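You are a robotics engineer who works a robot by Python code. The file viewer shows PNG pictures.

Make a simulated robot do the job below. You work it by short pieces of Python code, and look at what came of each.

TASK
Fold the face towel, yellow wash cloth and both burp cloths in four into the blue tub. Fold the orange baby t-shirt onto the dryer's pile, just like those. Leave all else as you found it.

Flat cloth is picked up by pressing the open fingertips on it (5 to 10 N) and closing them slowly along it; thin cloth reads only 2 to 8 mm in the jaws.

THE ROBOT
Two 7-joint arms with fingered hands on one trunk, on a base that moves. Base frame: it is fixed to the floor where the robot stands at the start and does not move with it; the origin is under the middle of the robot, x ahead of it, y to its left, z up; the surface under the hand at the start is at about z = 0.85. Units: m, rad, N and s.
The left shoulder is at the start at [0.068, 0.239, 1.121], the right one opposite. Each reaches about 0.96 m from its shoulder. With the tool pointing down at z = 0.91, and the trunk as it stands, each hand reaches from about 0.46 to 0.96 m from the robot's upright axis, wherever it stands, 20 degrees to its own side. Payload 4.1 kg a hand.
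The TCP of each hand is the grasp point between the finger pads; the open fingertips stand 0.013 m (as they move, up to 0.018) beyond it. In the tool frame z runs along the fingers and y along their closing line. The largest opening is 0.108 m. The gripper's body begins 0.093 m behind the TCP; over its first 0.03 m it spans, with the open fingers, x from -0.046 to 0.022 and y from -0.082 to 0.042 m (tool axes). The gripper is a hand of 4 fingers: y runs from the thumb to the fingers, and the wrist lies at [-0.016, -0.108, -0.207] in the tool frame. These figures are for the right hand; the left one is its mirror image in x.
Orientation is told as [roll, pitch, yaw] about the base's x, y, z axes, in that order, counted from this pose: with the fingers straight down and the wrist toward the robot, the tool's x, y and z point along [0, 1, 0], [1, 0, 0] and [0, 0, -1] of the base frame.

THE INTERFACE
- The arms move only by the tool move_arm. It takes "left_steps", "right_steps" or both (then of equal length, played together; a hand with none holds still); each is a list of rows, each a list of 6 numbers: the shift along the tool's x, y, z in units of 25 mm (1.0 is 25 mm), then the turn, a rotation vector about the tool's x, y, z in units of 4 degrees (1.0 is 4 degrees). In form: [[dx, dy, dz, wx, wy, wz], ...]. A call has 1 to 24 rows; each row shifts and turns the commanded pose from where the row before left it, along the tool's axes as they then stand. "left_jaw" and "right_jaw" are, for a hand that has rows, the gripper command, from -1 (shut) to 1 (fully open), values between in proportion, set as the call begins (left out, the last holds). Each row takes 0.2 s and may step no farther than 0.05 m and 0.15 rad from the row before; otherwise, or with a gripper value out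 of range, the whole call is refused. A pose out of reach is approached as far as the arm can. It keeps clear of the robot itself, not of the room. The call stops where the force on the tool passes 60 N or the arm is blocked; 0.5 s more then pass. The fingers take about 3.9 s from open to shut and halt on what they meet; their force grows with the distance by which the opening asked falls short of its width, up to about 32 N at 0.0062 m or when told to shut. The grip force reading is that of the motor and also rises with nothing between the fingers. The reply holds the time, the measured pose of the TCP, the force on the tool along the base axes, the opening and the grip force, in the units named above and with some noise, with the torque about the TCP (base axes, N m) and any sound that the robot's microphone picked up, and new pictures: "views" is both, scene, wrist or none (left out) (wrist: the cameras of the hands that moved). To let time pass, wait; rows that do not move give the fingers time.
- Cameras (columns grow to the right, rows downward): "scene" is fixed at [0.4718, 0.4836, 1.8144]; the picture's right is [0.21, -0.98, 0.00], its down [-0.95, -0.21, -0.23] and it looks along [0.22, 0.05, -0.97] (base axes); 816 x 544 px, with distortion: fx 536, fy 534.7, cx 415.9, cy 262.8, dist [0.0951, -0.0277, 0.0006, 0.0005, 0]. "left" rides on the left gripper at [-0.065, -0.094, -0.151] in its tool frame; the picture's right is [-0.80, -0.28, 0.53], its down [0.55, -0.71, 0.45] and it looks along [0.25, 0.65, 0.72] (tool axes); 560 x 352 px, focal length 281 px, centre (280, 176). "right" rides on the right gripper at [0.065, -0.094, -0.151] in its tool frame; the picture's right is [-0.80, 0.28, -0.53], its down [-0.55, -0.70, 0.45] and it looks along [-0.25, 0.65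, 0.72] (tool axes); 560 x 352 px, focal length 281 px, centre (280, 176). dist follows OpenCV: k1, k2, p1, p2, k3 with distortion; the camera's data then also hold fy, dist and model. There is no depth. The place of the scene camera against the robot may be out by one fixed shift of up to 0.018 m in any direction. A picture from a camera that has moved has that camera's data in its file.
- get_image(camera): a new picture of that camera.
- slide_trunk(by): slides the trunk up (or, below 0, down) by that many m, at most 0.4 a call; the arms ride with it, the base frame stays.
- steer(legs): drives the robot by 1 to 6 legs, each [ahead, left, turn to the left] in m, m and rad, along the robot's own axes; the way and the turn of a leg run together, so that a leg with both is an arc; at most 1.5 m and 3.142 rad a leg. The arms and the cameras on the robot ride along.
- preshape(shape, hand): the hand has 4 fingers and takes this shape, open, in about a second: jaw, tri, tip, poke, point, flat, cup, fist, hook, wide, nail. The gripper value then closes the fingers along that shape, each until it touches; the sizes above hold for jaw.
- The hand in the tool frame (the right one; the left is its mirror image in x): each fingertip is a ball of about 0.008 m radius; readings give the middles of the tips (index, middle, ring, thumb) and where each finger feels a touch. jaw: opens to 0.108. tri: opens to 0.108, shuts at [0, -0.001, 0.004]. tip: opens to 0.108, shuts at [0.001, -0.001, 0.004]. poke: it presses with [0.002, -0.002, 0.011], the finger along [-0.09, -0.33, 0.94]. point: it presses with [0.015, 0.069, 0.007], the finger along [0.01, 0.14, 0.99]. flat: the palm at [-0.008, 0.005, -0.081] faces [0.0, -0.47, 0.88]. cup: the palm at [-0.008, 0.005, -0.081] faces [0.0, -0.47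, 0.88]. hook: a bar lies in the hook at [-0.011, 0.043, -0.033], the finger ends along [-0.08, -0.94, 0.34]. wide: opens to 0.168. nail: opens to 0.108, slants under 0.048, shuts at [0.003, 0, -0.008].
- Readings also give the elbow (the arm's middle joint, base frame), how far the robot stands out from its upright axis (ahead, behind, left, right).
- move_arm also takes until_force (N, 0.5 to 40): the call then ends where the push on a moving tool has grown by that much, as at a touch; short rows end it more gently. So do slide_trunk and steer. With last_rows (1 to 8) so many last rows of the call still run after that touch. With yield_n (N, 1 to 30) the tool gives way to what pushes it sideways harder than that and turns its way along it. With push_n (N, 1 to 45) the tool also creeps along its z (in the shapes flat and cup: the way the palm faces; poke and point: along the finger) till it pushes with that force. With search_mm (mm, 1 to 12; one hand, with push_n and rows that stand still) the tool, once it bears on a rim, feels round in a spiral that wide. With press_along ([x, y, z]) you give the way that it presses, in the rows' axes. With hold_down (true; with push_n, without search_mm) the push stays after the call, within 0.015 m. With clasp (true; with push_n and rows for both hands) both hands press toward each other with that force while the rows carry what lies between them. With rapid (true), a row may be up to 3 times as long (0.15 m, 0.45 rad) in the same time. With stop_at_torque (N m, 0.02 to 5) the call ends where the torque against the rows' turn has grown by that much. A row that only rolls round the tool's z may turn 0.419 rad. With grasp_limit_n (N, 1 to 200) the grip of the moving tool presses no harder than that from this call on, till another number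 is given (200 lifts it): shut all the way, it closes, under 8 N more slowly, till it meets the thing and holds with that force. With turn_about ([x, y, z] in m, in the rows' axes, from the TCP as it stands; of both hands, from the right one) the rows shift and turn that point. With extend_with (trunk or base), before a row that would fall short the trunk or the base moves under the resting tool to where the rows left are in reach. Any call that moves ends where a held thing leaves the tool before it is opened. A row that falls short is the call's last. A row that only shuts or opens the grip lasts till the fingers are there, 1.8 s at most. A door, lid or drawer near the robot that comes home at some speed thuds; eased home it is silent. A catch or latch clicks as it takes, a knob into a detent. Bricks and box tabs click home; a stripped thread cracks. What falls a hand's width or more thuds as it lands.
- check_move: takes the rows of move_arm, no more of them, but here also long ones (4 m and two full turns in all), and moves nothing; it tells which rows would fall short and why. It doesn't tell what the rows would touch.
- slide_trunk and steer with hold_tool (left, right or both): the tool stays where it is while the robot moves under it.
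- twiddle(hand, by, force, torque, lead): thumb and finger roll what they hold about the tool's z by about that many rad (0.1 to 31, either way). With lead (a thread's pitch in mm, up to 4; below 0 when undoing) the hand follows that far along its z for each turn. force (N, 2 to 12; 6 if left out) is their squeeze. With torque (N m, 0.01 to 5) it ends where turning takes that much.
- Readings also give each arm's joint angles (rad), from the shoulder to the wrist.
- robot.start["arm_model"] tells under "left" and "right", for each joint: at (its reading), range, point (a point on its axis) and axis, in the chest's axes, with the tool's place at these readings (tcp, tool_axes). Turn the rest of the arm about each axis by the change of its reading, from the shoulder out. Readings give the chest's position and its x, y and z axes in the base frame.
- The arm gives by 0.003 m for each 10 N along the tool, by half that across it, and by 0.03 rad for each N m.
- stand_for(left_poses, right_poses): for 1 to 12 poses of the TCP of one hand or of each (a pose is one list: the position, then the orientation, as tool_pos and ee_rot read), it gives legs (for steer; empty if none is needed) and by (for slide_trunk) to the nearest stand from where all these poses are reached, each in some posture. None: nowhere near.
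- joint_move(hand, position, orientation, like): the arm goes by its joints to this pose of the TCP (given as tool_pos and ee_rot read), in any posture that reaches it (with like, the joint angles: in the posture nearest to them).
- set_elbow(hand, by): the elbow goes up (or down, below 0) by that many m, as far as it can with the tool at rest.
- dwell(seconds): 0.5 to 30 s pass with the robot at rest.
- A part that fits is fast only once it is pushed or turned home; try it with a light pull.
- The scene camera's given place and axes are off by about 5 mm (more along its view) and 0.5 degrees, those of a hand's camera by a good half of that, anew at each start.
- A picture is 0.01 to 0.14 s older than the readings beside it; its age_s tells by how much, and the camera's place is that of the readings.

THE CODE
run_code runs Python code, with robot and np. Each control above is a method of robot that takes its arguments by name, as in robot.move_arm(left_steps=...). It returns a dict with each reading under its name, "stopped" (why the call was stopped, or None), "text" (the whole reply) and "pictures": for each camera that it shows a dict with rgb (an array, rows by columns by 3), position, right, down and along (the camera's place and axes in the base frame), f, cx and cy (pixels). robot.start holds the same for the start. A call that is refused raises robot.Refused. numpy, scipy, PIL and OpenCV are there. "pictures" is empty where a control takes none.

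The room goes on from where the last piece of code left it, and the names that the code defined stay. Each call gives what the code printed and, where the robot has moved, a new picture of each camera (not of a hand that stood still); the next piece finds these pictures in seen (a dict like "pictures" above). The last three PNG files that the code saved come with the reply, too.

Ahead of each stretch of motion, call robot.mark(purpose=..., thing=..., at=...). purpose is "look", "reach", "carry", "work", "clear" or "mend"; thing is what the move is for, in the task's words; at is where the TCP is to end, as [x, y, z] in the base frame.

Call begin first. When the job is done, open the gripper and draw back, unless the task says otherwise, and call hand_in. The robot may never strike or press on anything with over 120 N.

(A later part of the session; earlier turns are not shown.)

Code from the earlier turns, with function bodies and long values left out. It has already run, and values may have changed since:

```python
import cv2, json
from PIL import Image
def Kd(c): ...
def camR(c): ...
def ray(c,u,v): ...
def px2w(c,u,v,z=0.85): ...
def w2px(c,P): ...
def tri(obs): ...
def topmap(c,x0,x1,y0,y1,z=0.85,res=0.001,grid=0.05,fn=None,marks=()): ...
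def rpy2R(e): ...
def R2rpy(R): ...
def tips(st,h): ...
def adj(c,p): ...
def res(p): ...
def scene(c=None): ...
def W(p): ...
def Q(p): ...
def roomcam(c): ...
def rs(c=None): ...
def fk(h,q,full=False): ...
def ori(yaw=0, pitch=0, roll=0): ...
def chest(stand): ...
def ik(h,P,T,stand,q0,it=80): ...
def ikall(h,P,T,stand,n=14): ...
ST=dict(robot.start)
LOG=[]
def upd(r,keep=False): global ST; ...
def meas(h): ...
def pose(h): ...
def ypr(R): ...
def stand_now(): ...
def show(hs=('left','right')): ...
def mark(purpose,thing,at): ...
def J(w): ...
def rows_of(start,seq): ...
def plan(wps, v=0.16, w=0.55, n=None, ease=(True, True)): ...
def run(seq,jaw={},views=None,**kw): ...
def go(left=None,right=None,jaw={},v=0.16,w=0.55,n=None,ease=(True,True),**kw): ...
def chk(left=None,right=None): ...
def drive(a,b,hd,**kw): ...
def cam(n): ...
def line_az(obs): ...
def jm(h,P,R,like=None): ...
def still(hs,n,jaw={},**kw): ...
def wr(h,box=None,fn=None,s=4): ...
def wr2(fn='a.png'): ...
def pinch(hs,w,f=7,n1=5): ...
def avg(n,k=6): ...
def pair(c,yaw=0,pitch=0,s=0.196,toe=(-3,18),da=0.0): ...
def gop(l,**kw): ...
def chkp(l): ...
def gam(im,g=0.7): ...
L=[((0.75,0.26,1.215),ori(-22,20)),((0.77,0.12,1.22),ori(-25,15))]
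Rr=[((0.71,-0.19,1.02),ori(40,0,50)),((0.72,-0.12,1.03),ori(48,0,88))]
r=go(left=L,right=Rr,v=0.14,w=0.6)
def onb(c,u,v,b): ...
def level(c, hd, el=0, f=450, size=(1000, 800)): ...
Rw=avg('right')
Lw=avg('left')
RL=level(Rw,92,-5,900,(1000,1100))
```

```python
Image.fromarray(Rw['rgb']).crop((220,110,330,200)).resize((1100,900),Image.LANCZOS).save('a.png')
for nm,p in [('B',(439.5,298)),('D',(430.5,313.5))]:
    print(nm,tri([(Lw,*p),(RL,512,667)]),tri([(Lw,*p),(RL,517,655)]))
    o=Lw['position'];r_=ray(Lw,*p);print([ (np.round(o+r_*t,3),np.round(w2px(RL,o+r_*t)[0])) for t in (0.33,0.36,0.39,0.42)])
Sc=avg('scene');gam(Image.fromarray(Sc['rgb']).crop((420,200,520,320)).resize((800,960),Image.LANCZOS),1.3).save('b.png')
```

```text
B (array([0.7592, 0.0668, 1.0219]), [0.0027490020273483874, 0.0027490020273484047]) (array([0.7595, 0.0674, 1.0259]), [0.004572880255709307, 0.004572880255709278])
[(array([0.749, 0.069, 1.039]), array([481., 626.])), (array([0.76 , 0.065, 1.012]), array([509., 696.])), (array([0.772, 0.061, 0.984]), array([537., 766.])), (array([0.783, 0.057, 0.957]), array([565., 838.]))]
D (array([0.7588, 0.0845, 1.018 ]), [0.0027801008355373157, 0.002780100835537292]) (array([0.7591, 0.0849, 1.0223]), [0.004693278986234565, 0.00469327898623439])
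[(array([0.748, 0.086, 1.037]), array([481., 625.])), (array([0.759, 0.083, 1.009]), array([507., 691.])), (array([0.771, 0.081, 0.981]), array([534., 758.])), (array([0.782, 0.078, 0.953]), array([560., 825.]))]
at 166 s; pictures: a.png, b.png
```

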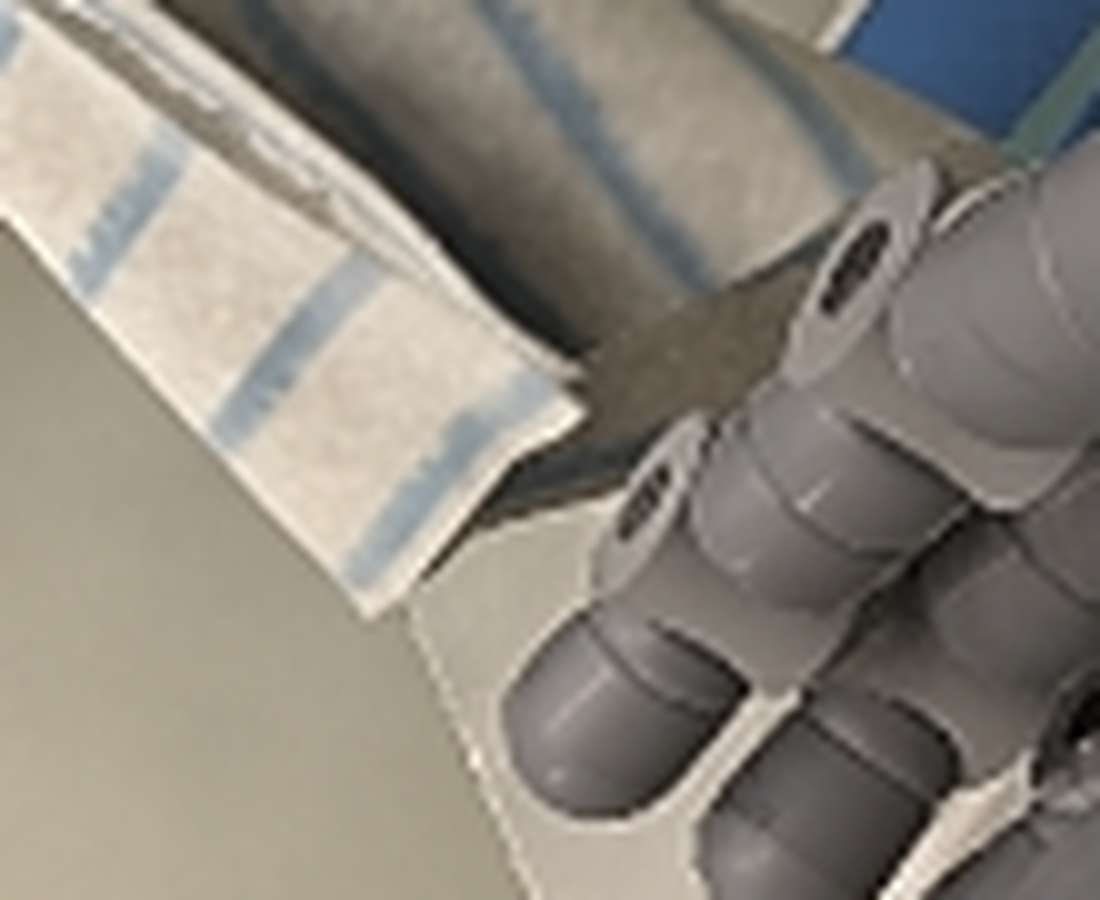

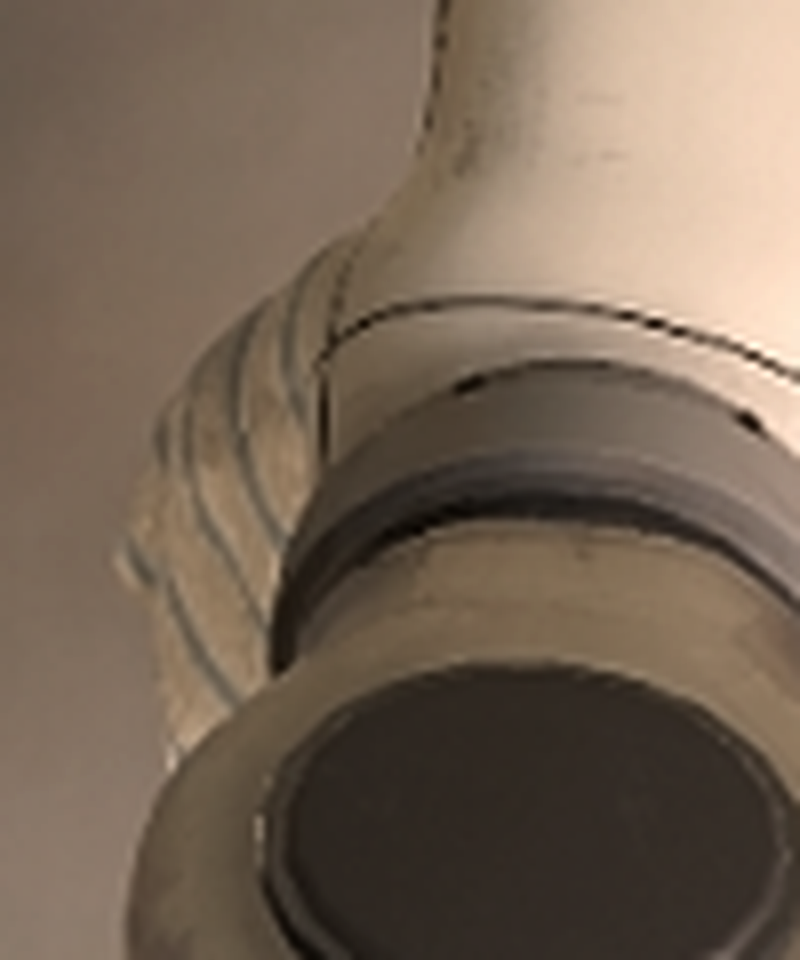

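```python
PB=np.array([0.760,0.082,1.043])
Rr=[((0.748,-0.04,1.04),ori(15,0,88)),(PB+[0,-0.045,0],ori(3,0,88))]
mark('reach','blue-striped burp cloth',PB)
r=go(right=Rr,jaw={'right':0.036},v=0.13,w=0.6);show(['right'])
Rw=cam('right');Lw=cam('left');wr2()
Image.fromarray(Lw['rgb']).crop((300,180,560,352)).resize((1300,860),Image.LANCZOS).save('b.png')
```

```text
t 169.2 stop None stand [  0.162   0.016 -11.742   1.198]
  right [0.7597 0.0365 1.0439] [ 3.1  0.2 88.3] w 0.0339 g 0.1 F [-1.9 -0.8  1.5] elb [ 0.51 -0.46  1.17] q [ 1.31  0.74 -1.46  1.96  2.41  0.37  0.55]
at 169 s; pictures: scene, right, a.png, b.png
```

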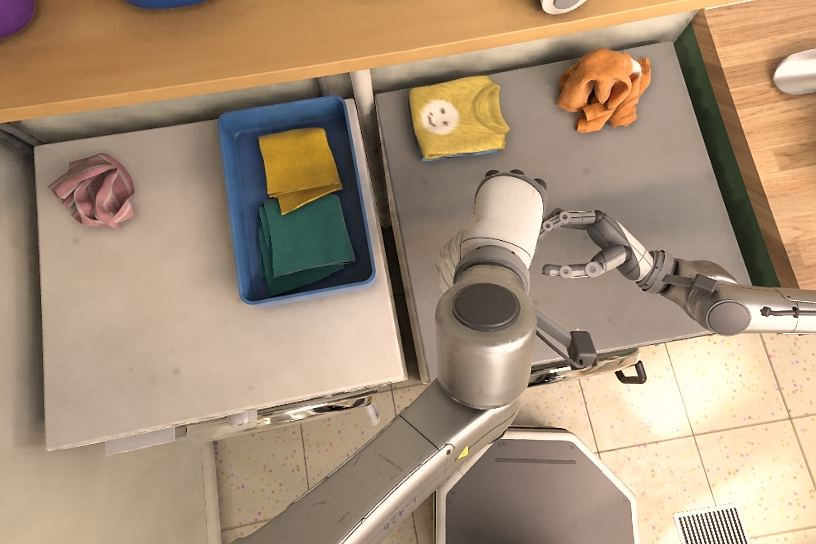

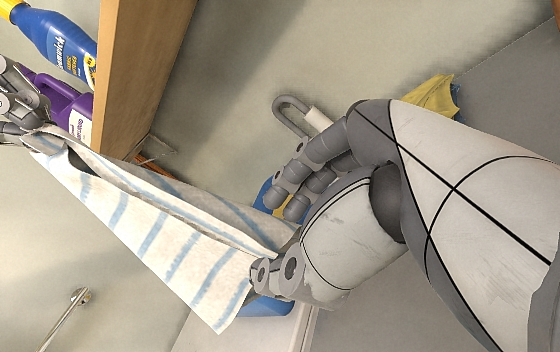

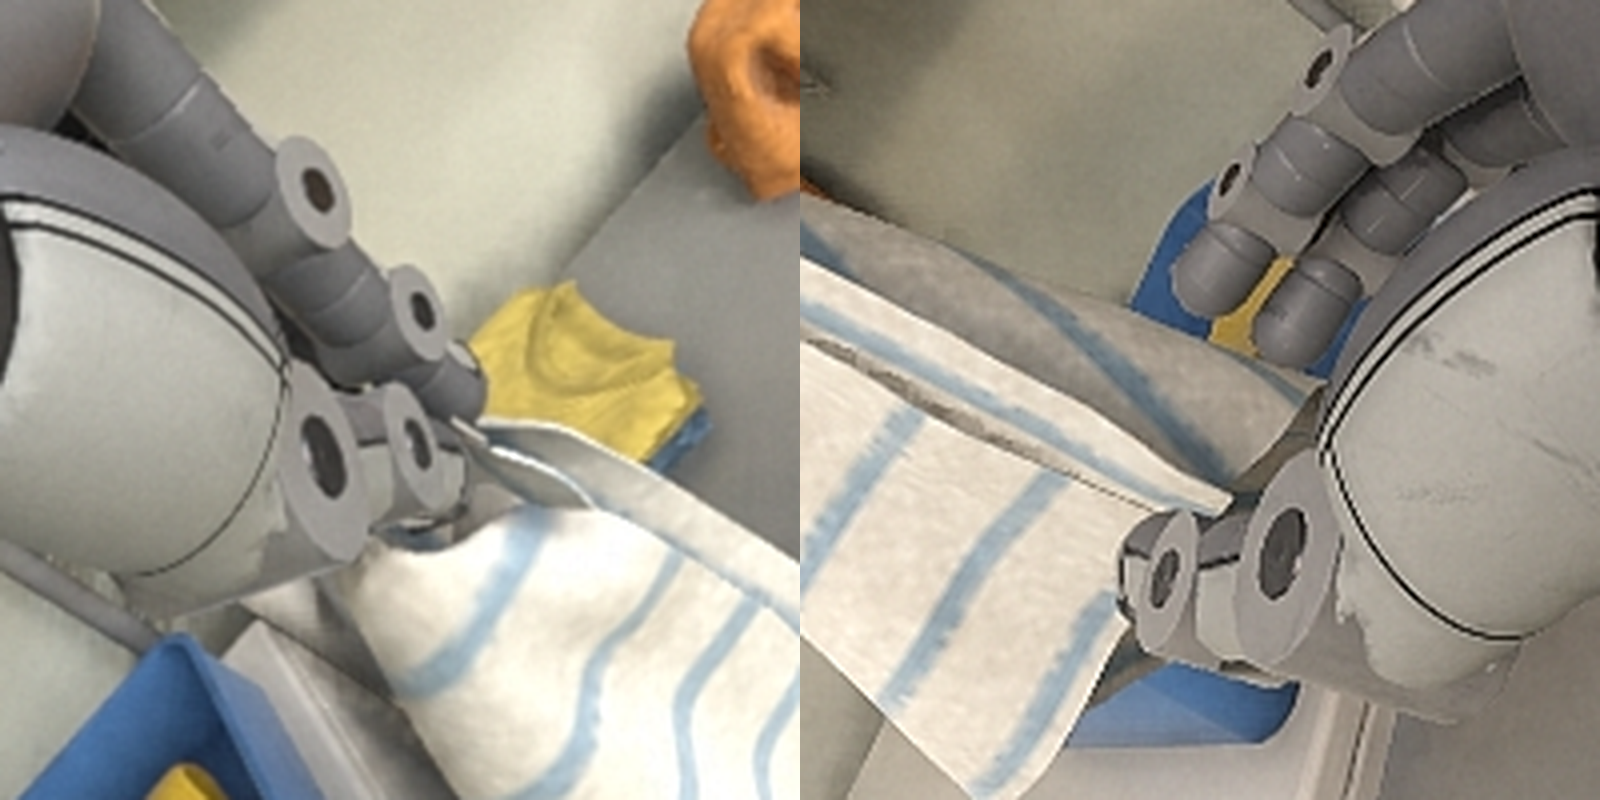

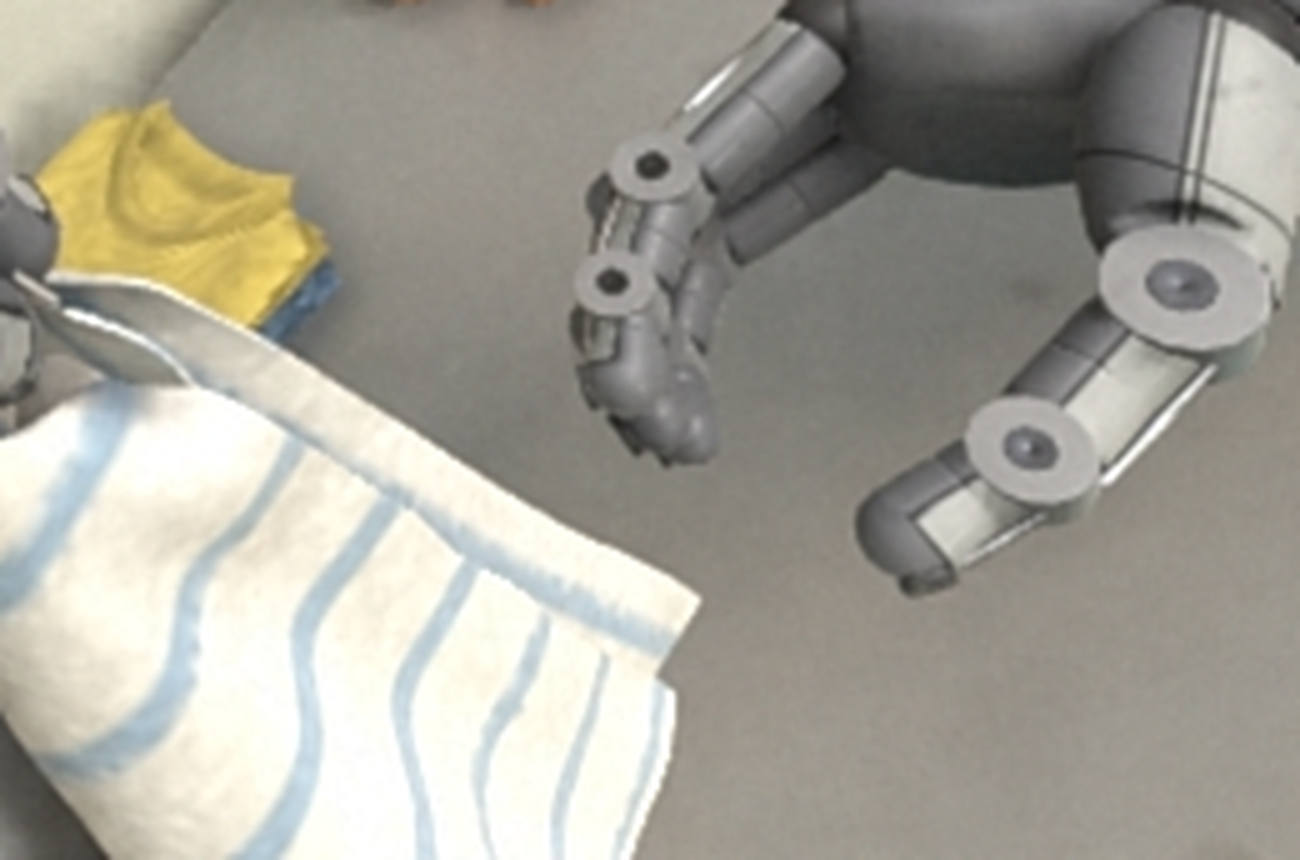

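```python
Bc,e=tri([(Rw,277.5,254.5),(Lw,439.5,299)]);print(Bc,e)
PB=np.array([Bc[0]+0.002,Bc[1]+0.016,Bc[2]+0.019]);print(PB)
r=go(right=[(PB,ori(3,0,88))],v=0.06);show(['right'])
r=still(['right'],5,jaw={'right':0});show(['right']);print(ST['right_fingertips'])
Lw=cam('left');wr('right',None,'a.png')
Image.fromarray(Lw['rgb']).crop((300,180,560,352)).resize((1300,860),Image.LANCZOS).save('b.png')
```

```text
[0.7586 0.0671 1.0233] [0.0033475716461379705, 0.0033475716461377368]
[0.7606 0.0831 1.0423]
t 170.8 stop None stand [  0.162   0.016 -11.742   1.198]
  right [0.7606 0.0829 1.0421] [ 3.1  0.1 87.8] w 0.0339 g 0.0 F [-0.6 -1.5  0.5] elb [ 0.54 -0.42  1.18] q [ 1.38  0.63 -1.51  1.92  2.49  0.44  0.5 ]
t 174.8 stop None stand [  0.162   0.016 -11.742   1.198]
  right [0.761  0.0831 1.0413] [ 3.1 -0.  87.8] w 0.0 g 32.0 F [-1.1 -1.4  1.9] elb [ 0.54 -0.42  1.18] q [ 1.38  0.63 -1.51  1.92  2.49  0.44  0.5 ]
[[0.0111, 0.003, 0.0049], [-0.0095, 0.0015, 0.004], [-0.0269, -0.0004, -0.0002], [0.0018, -0.0062, 0.0024]]
at 175 s; pictures: scene, right, a.png, b.png
```

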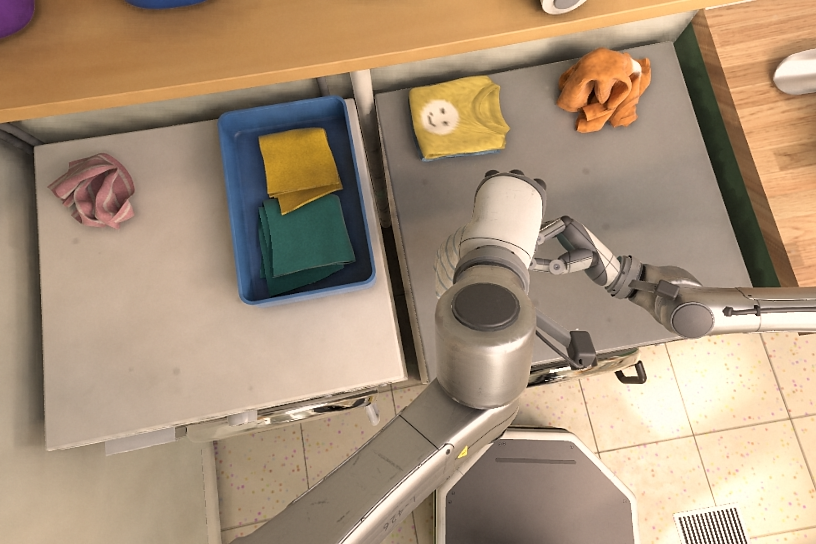

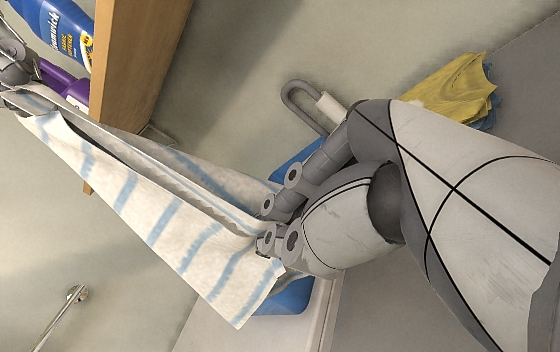

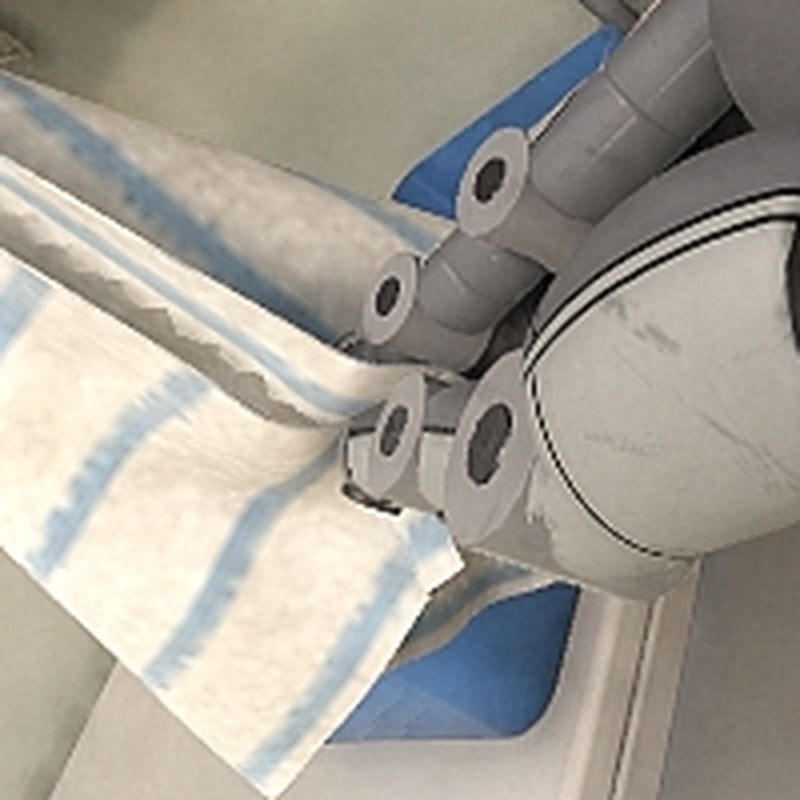

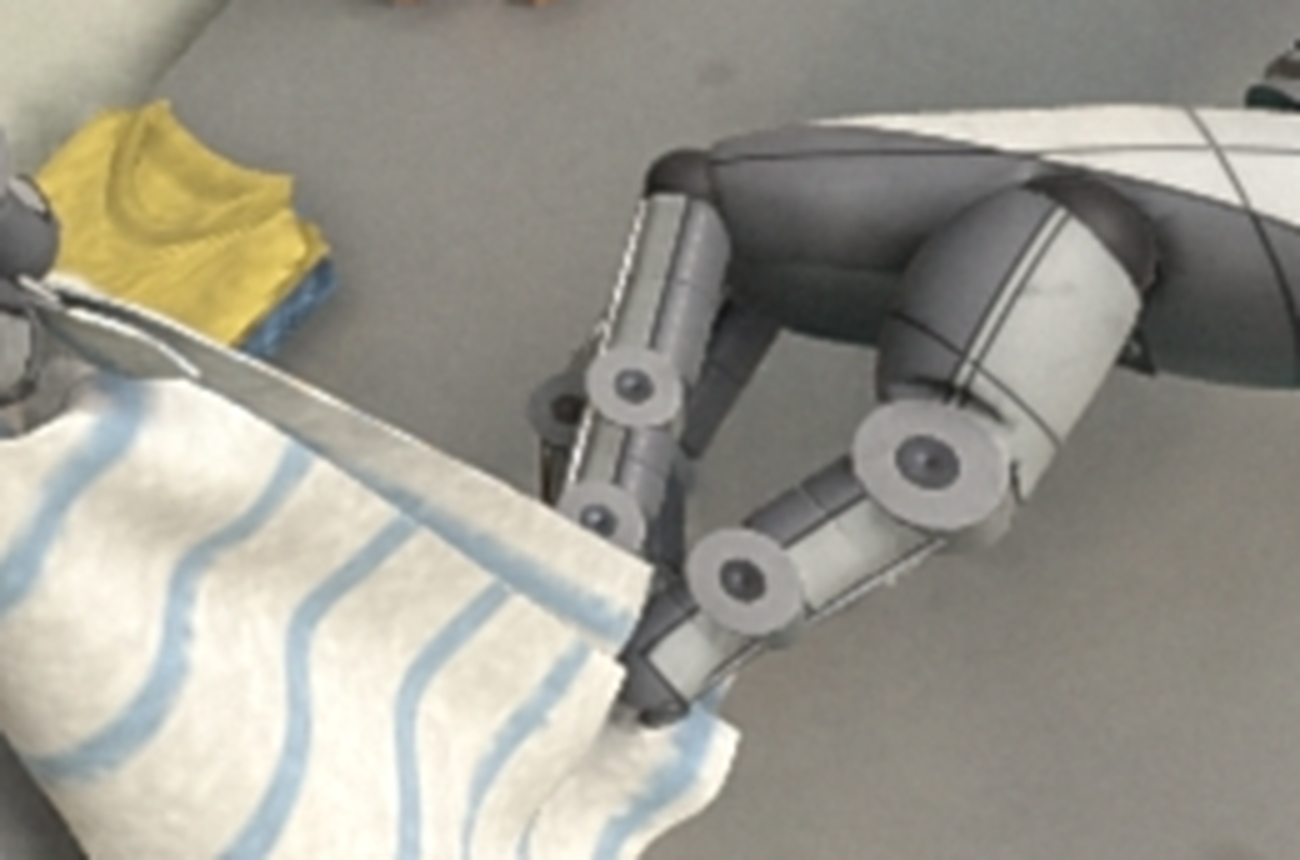

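```python
L=[((0.77,0.135,1.195),ori(-33,12)),((0.77,0.15,1.155),ori(-45,8)),((0.77,0.158,1.125),ori(-52,5))]
Rr=[((0.762,0.03,1.052),ori(12,0,65)),((0.765,-0.008,1.085),ori(18,0,38)),((0.768,-0.02,1.12),ori(18,0,15))]
chk(left=L,right=Rr)
mark('work','blue-striped burp cloth',Rr[-1][0])
r=go(left=L,right=Rr,v=0.1,w=0.45);show()
```

```text
every row is in reach
left fingertips at the last pose, as now bent (base frame): [[0.646, 0.434, 1.122], [0.655, 0.45, 1.121], [0.663, 0.467, 1.126], [0.641, 0.446, 1.121]]
right fingertips at the last pose, as now bent (base frame): [[0.71, 0.289, 1.117], [0.721, 0.273, 1.113], [0.732, 0.259, 1.113], [0.709, 0.276, 1.117]]
t 178.6 stop None stand [  0.162   0.016 -11.742   1.198]
  left [0.7701 0.1567 1.1264] [-52.5   5.1  -0.3] w 0.0 g 31.5 F [-0.3 -6.1 -1.4] elb [0.46 0.48 1.43] q [-0.64  2.34  0.72  2.16  1.98 -0.44  0.18]
  right [ 0.7676 -0.0184  1.1199] [17.6  0.2 15. ] w 0.0 g 31.6 F [-0.5  5.4 -0.4] elb [ 0.44 -0.21  1.54] q [ 2.56  0.43 -2.37  1.9   2.56 -0.02  0.65]
at 179 s; pictures: scene, right, left
```

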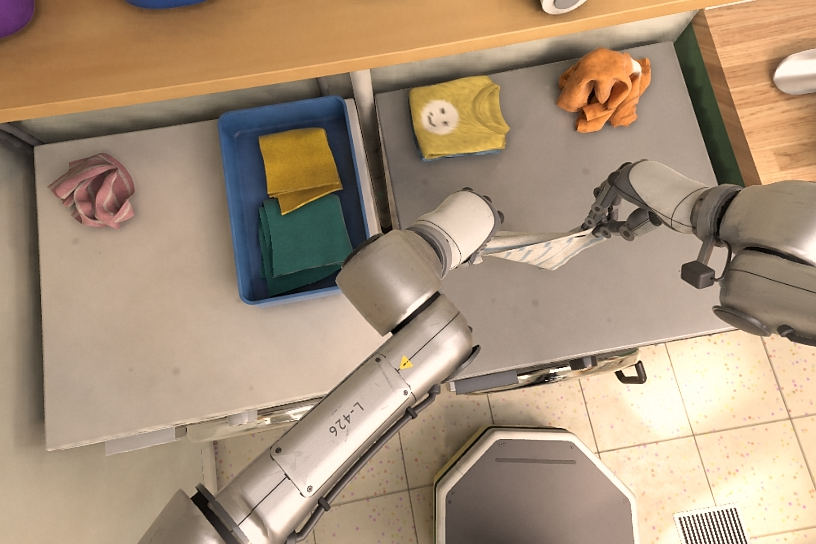

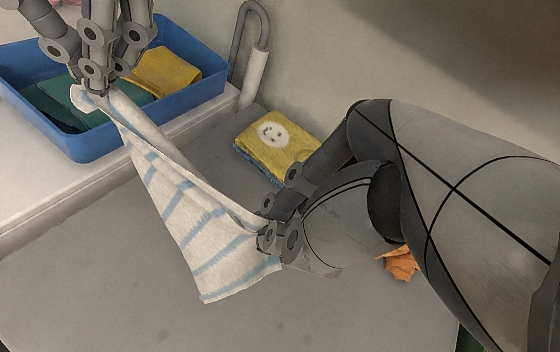

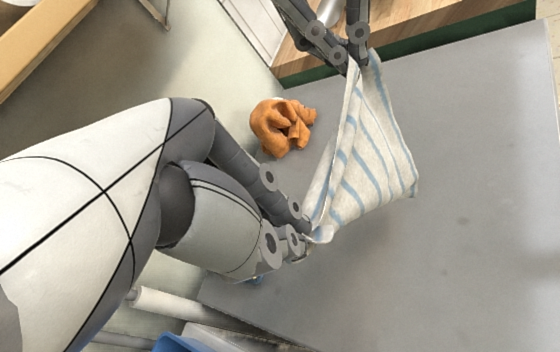

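```python
Rw=avg('right');Lw=avg('left')
Image.fromarray(Rw['rgb']).crop((50,50,330,320)).resize((1120,1080),Image.LANCZOS).save('a.png')
Image.fromarray(Lw['rgb']).crop((260,0,460,280)).resize((800,1120),Image.LANCZOS).save('b.png')
```

```text
at 180 s; pictures: a.png, b.png
```

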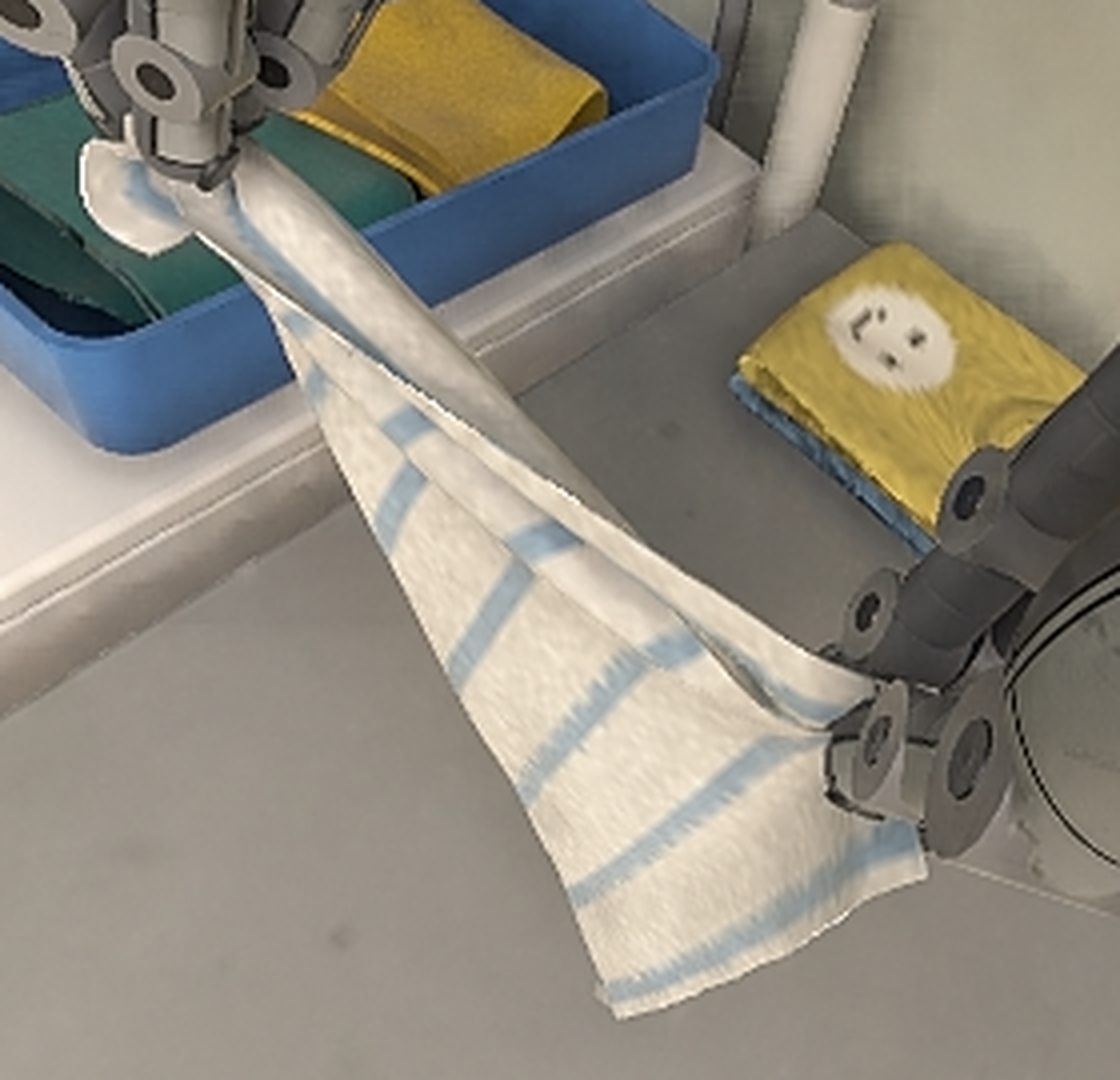

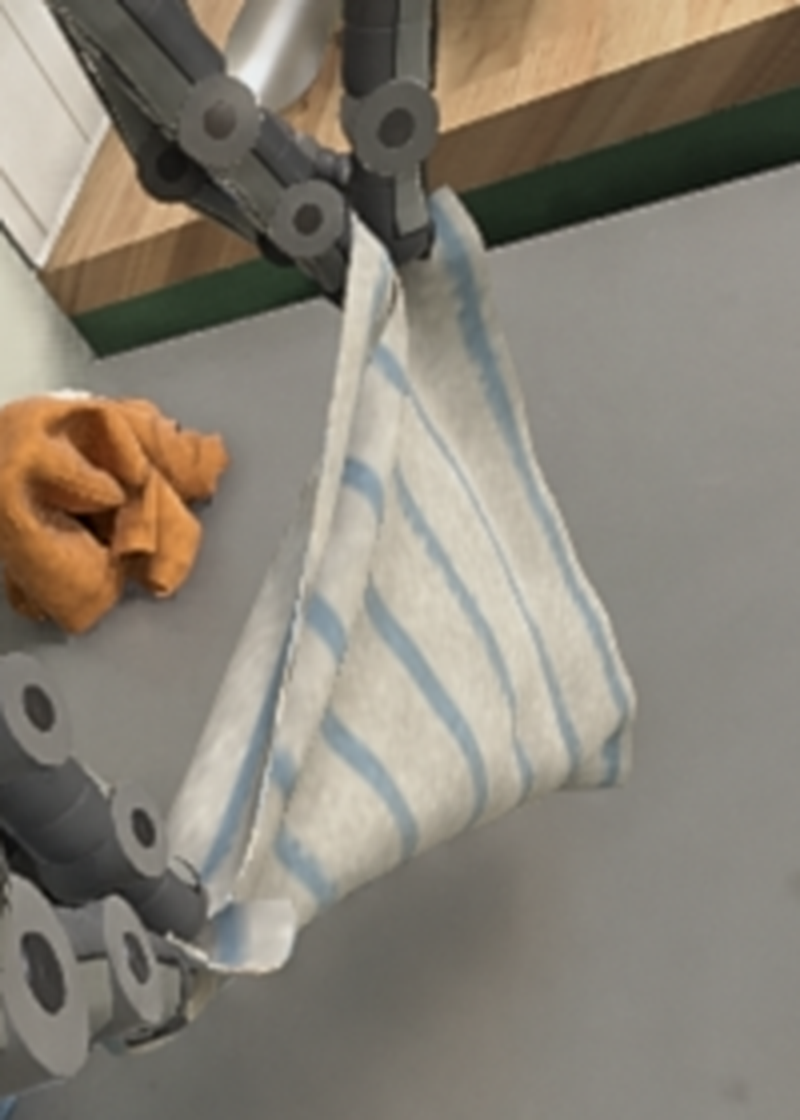

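```python
mark('mend','blue-striped burp cloth',(0.77,0.14,1.22))
L=[((0.77,0.152,1.135),ori(-48,5)),((0.77,0.14,1.18),ori(-28,10)),((0.77,0.14,1.22),ori(-8,15))]
Rr=[((0.768,-0.022,1.118),ori(19,0,17)),((0.775,-0.05,1.09),ori(24,0,40)),((0.79,-0.06,1.05),ori(30,0,70))]
chk(left=L,right=Rr)
r=go(left=L,right=Rr,jaw={'right':0.03},v=0.08,w=0.4);show()
r=upd(robot.dwell(seconds=1.5))
Rw=avg('right',3);Lw=avg('left',3)
RL=level(Rw,75,0,800,(1000,1000));Image.fromarray(RL['rgb']).save('a.png')
Image.fromarray(Lw['rgb']).crop((260,180,540,352)).resize((1400,860),Image.LANCZOS).save('b.png')
```

```text
every row is in reach
left fingertips at the last pose, as now bent (base frame): [[0.66, 0.419, 1.216], [0.657, 0.437, 1.214], [0.649, 0.454, 1.22], [0.65, 0.425, 1.213]]
right fingertips at the last pose, as now bent (base frame): [[0.748, 0.257, 1.058], [0.752, 0.25, 1.039], [0.759, 0.244, 1.025], [0.746, 0.247, 1.051]]
t 182.8 stop None stand [  0.162   0.016 -11.742   1.197]
  left [0.7698 0.1409 1.2199] [-7.8 15.2  0.3] w 0.0 g 32.4 F [ 0.1  1.4 -0.5] elb [0.43 0.46 1.47] q [-0.4   2.4   0.67  2.36  1.16 -0.89  1.65]
  right [ 0.7902 -0.0622  1.0499] [30.4 -0.1 70.1] w 0.03 g 0.1 F [-0.3 -1.2  0.5] elb [ 0.5  -0.47  1.15] q [ 1.21  0.74 -1.04  1.48  2.46 -0.78  0.2 ]
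at 185 s; pictures: scene, right, left, a.png, b.png
```

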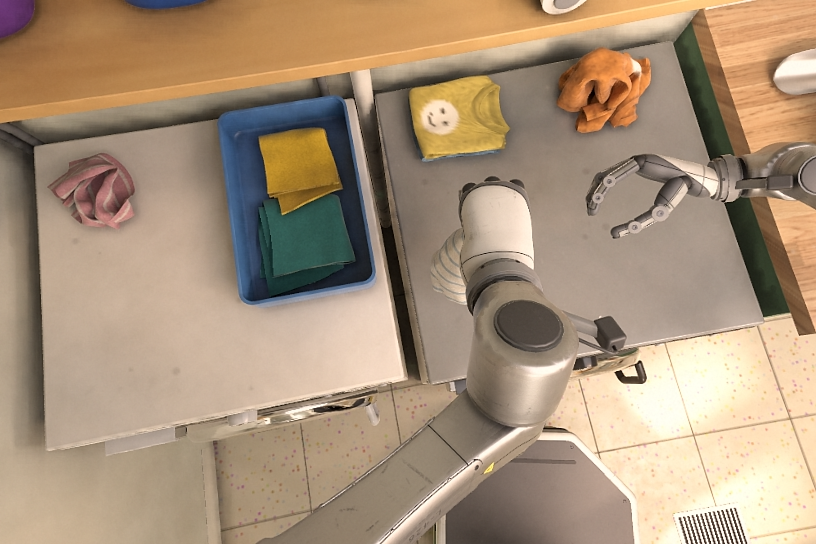

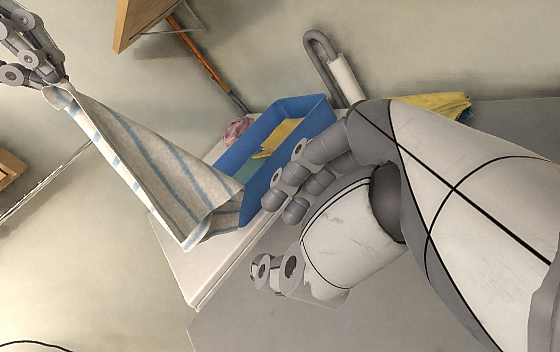

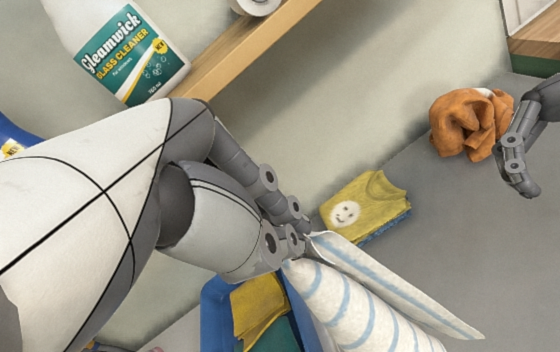

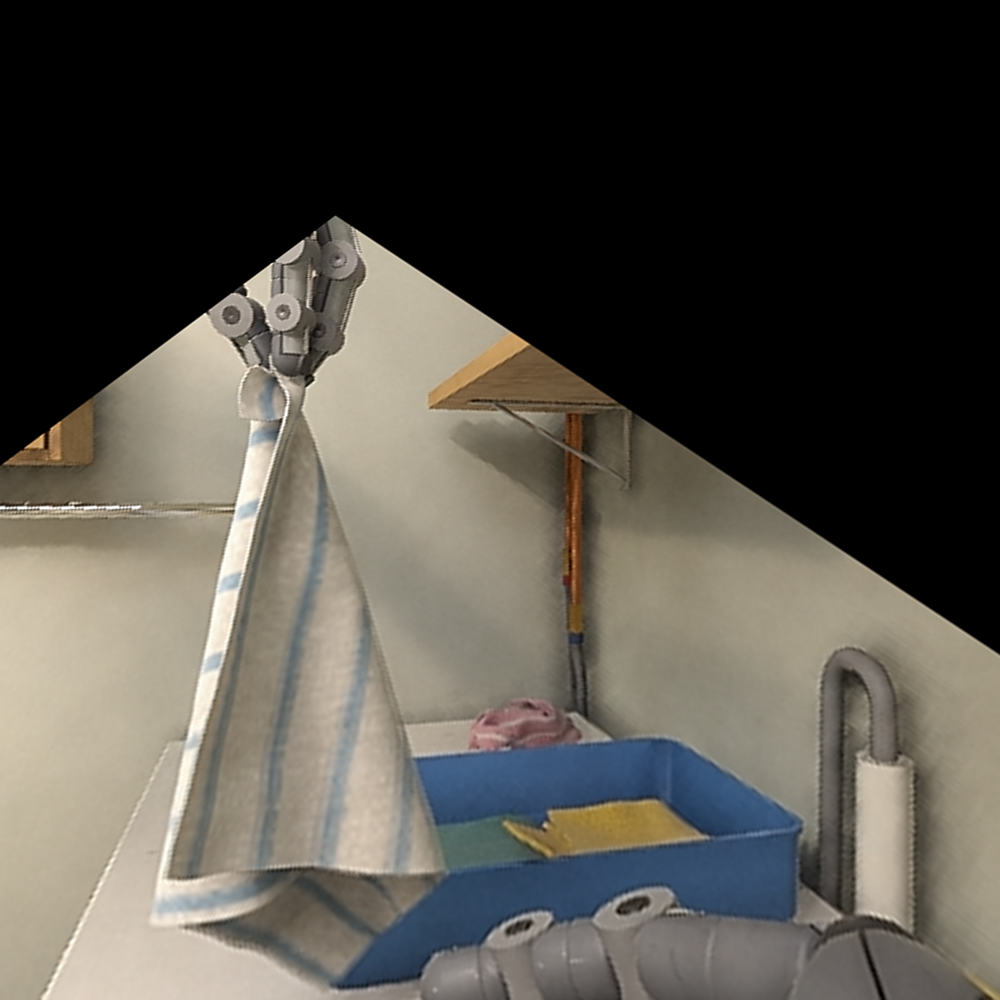

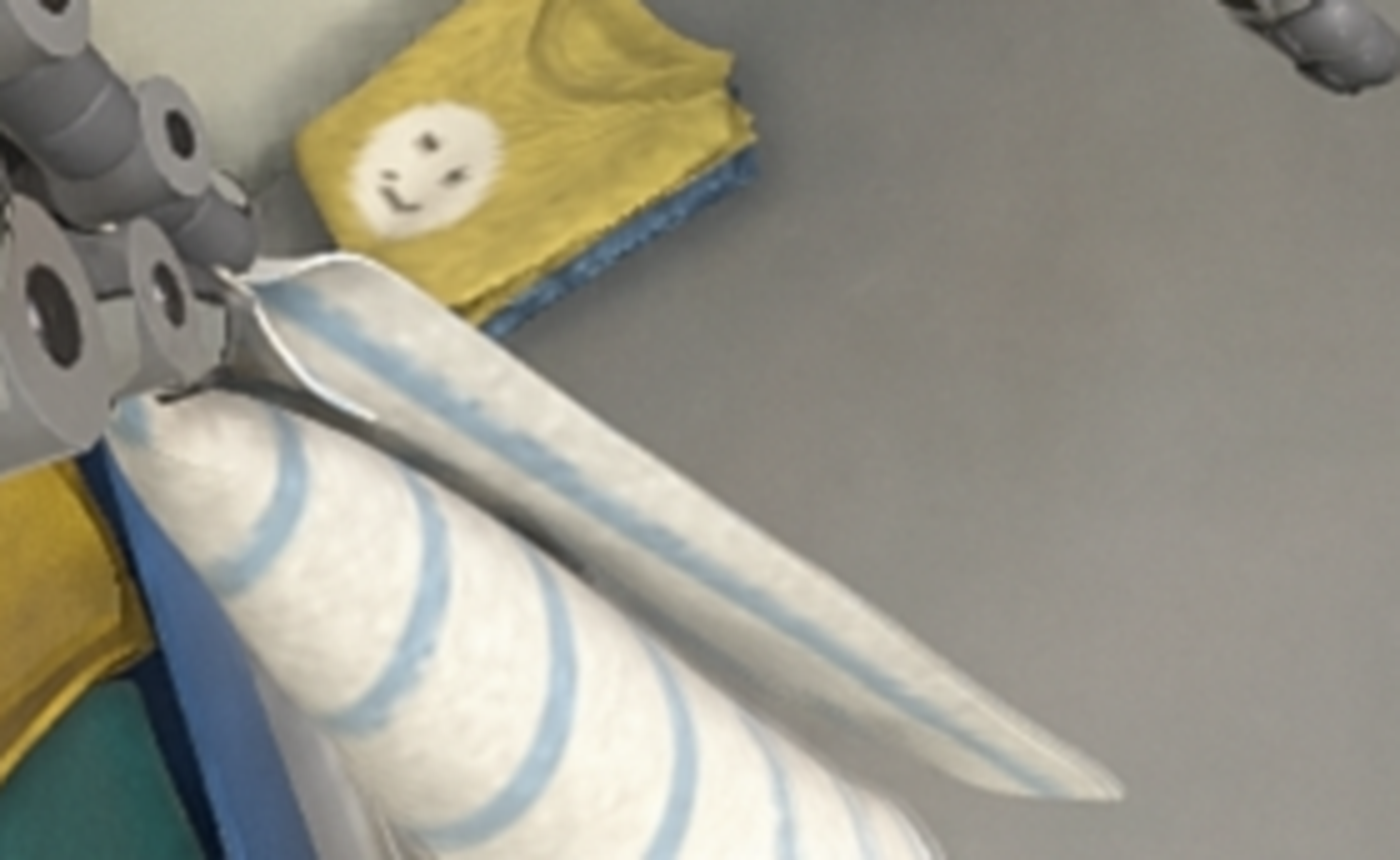

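```python
Bc,e=tri([(Lw,484.4,339.4),(RL,163,880)]);print(Bc,e)
print('stripe end',tri([(Lw,260+1050/5,180+794/5),(RL,189,876)]))
def onz(c,u,v,z): return px2w(c,u,v,z)
print([onz(RL,*p,Bc[2]) for p in [(163,880),(189,876),(262,868),(330,867)]])
print([onz(Lw,260+p[0]/5,180+p[1]/5,Bc[2]) for p in [(1122,797),(1050,796),(985,790),(900,800),(940,858)]])
Sc=avg('scene',3)
im=Image.fromarray(Sc['rgb']).crop((420,200,520,320)).resize((800,960),Image.LANCZOS);gam(im,1.3).save('b.png')
```

```text
[0.7269 0.0819 1.0319] [0.0037754563214237235, 0.00377545632142357]
stripe end (array([0.7339, 0.0907, 1.0281]), [0.0041456869531157885, 0.004145686953115894])
[array([0.7301, 0.085 , 1.0319]), array([0.7384, 0.0858, 1.0319]), array([0.7629, 0.0856, 1.0319]), array([0.7864, 0.0801, 1.0319])]
[array([0.723 , 0.081 , 1.0319]), array([0.7283, 0.0901, 1.0319]), array([0.7339, 0.0981, 1.0319]), array([0.7393, 0.1111, 1.0319]), array([0.7292, 0.1115, 1.0319])]
at 187 s; pictures: b.png
```

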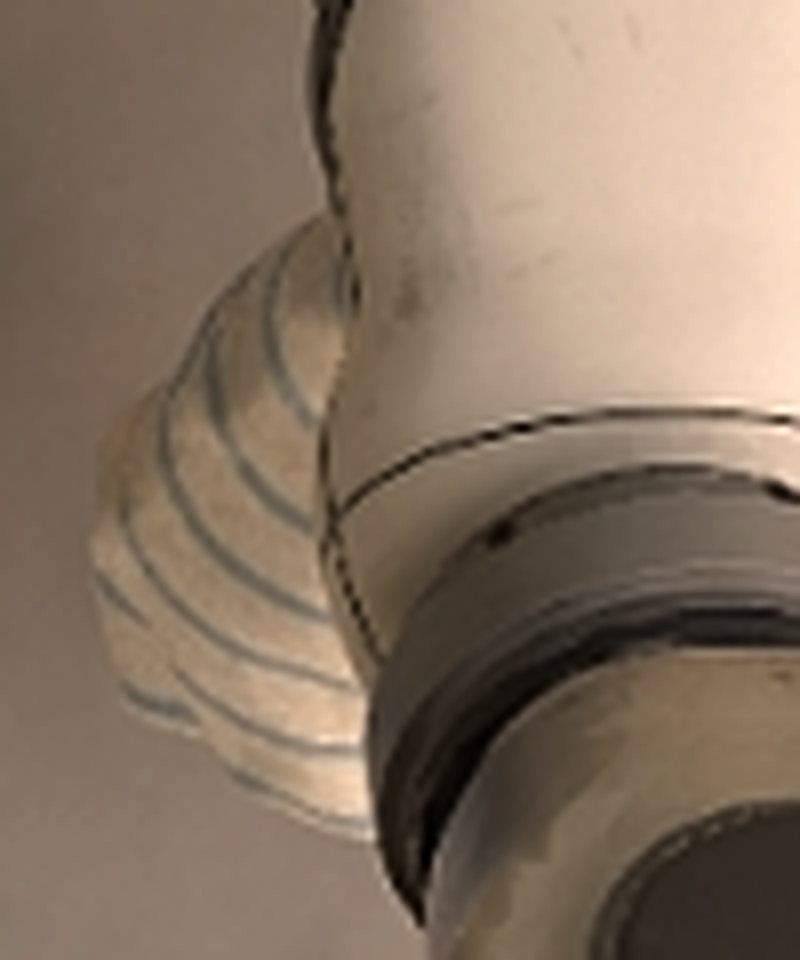

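```python
L=[((0.77,0.14,1.22),ori(26,15))]
Rr=[((0.782,0.02,1.048),ori(22,0,75))]
chk(left=L,right=Rr)
mark('reach','blue-striped burp cloth',(0.77,0.08,1.048))
r=go(left=L,right=Rr,v=0.05,w=0.3);show()
Rw=avg('right',2);Lw=avg('left',2)
Image.fromarray(Rw['rgb']).crop((150,150,350,350)).resize((1000,1000),Image.LANCZOS).save('a.png')
Image.fromarray(Lw['rgb']).crop((280,180,560,352)).resize((1400,860),Image.LANCZOS).save('b.png')
```

```text
every row is in reach
left fingertips at the last pose, as now bent (base frame): [[0.666, 0.423, 1.216], [0.652, 0.434, 1.215], [0.636, 0.445, 1.22], [0.652, 0.421, 1.215]]
right fingertips at the last pose, as now bent (base frame): [[0.725, 0.343, 1.055], [0.729, 0.339, 1.037], [0.734, 0.334, 1.022], [0.695, 0.308, 1.046]]
t 189.9 stop None stand [  0.162   0.016 -11.742   1.198]
  left [0.7703 0.1397 1.2192] [25.8 14.7  0. ] w 0.0 g 32.2 F [ 0.5  1.6 -0.5] elb [0.5  0.4  1.46] q [-0.79  2.55  1.18  2.26  1.34 -1.56  2.06]
  right [0.7823 0.0198 1.0479] [21.8  0.2 74.9] w 0.03 g 0.1 F [-1.1 -2.1 -1.1] elb [ 0.52 -0.45  1.15] q [ 1.26  0.7  -1.21  1.67  2.41 -0.35  0.38]
at 190 s; pictures: scene, right, left, a.png, b.png
```

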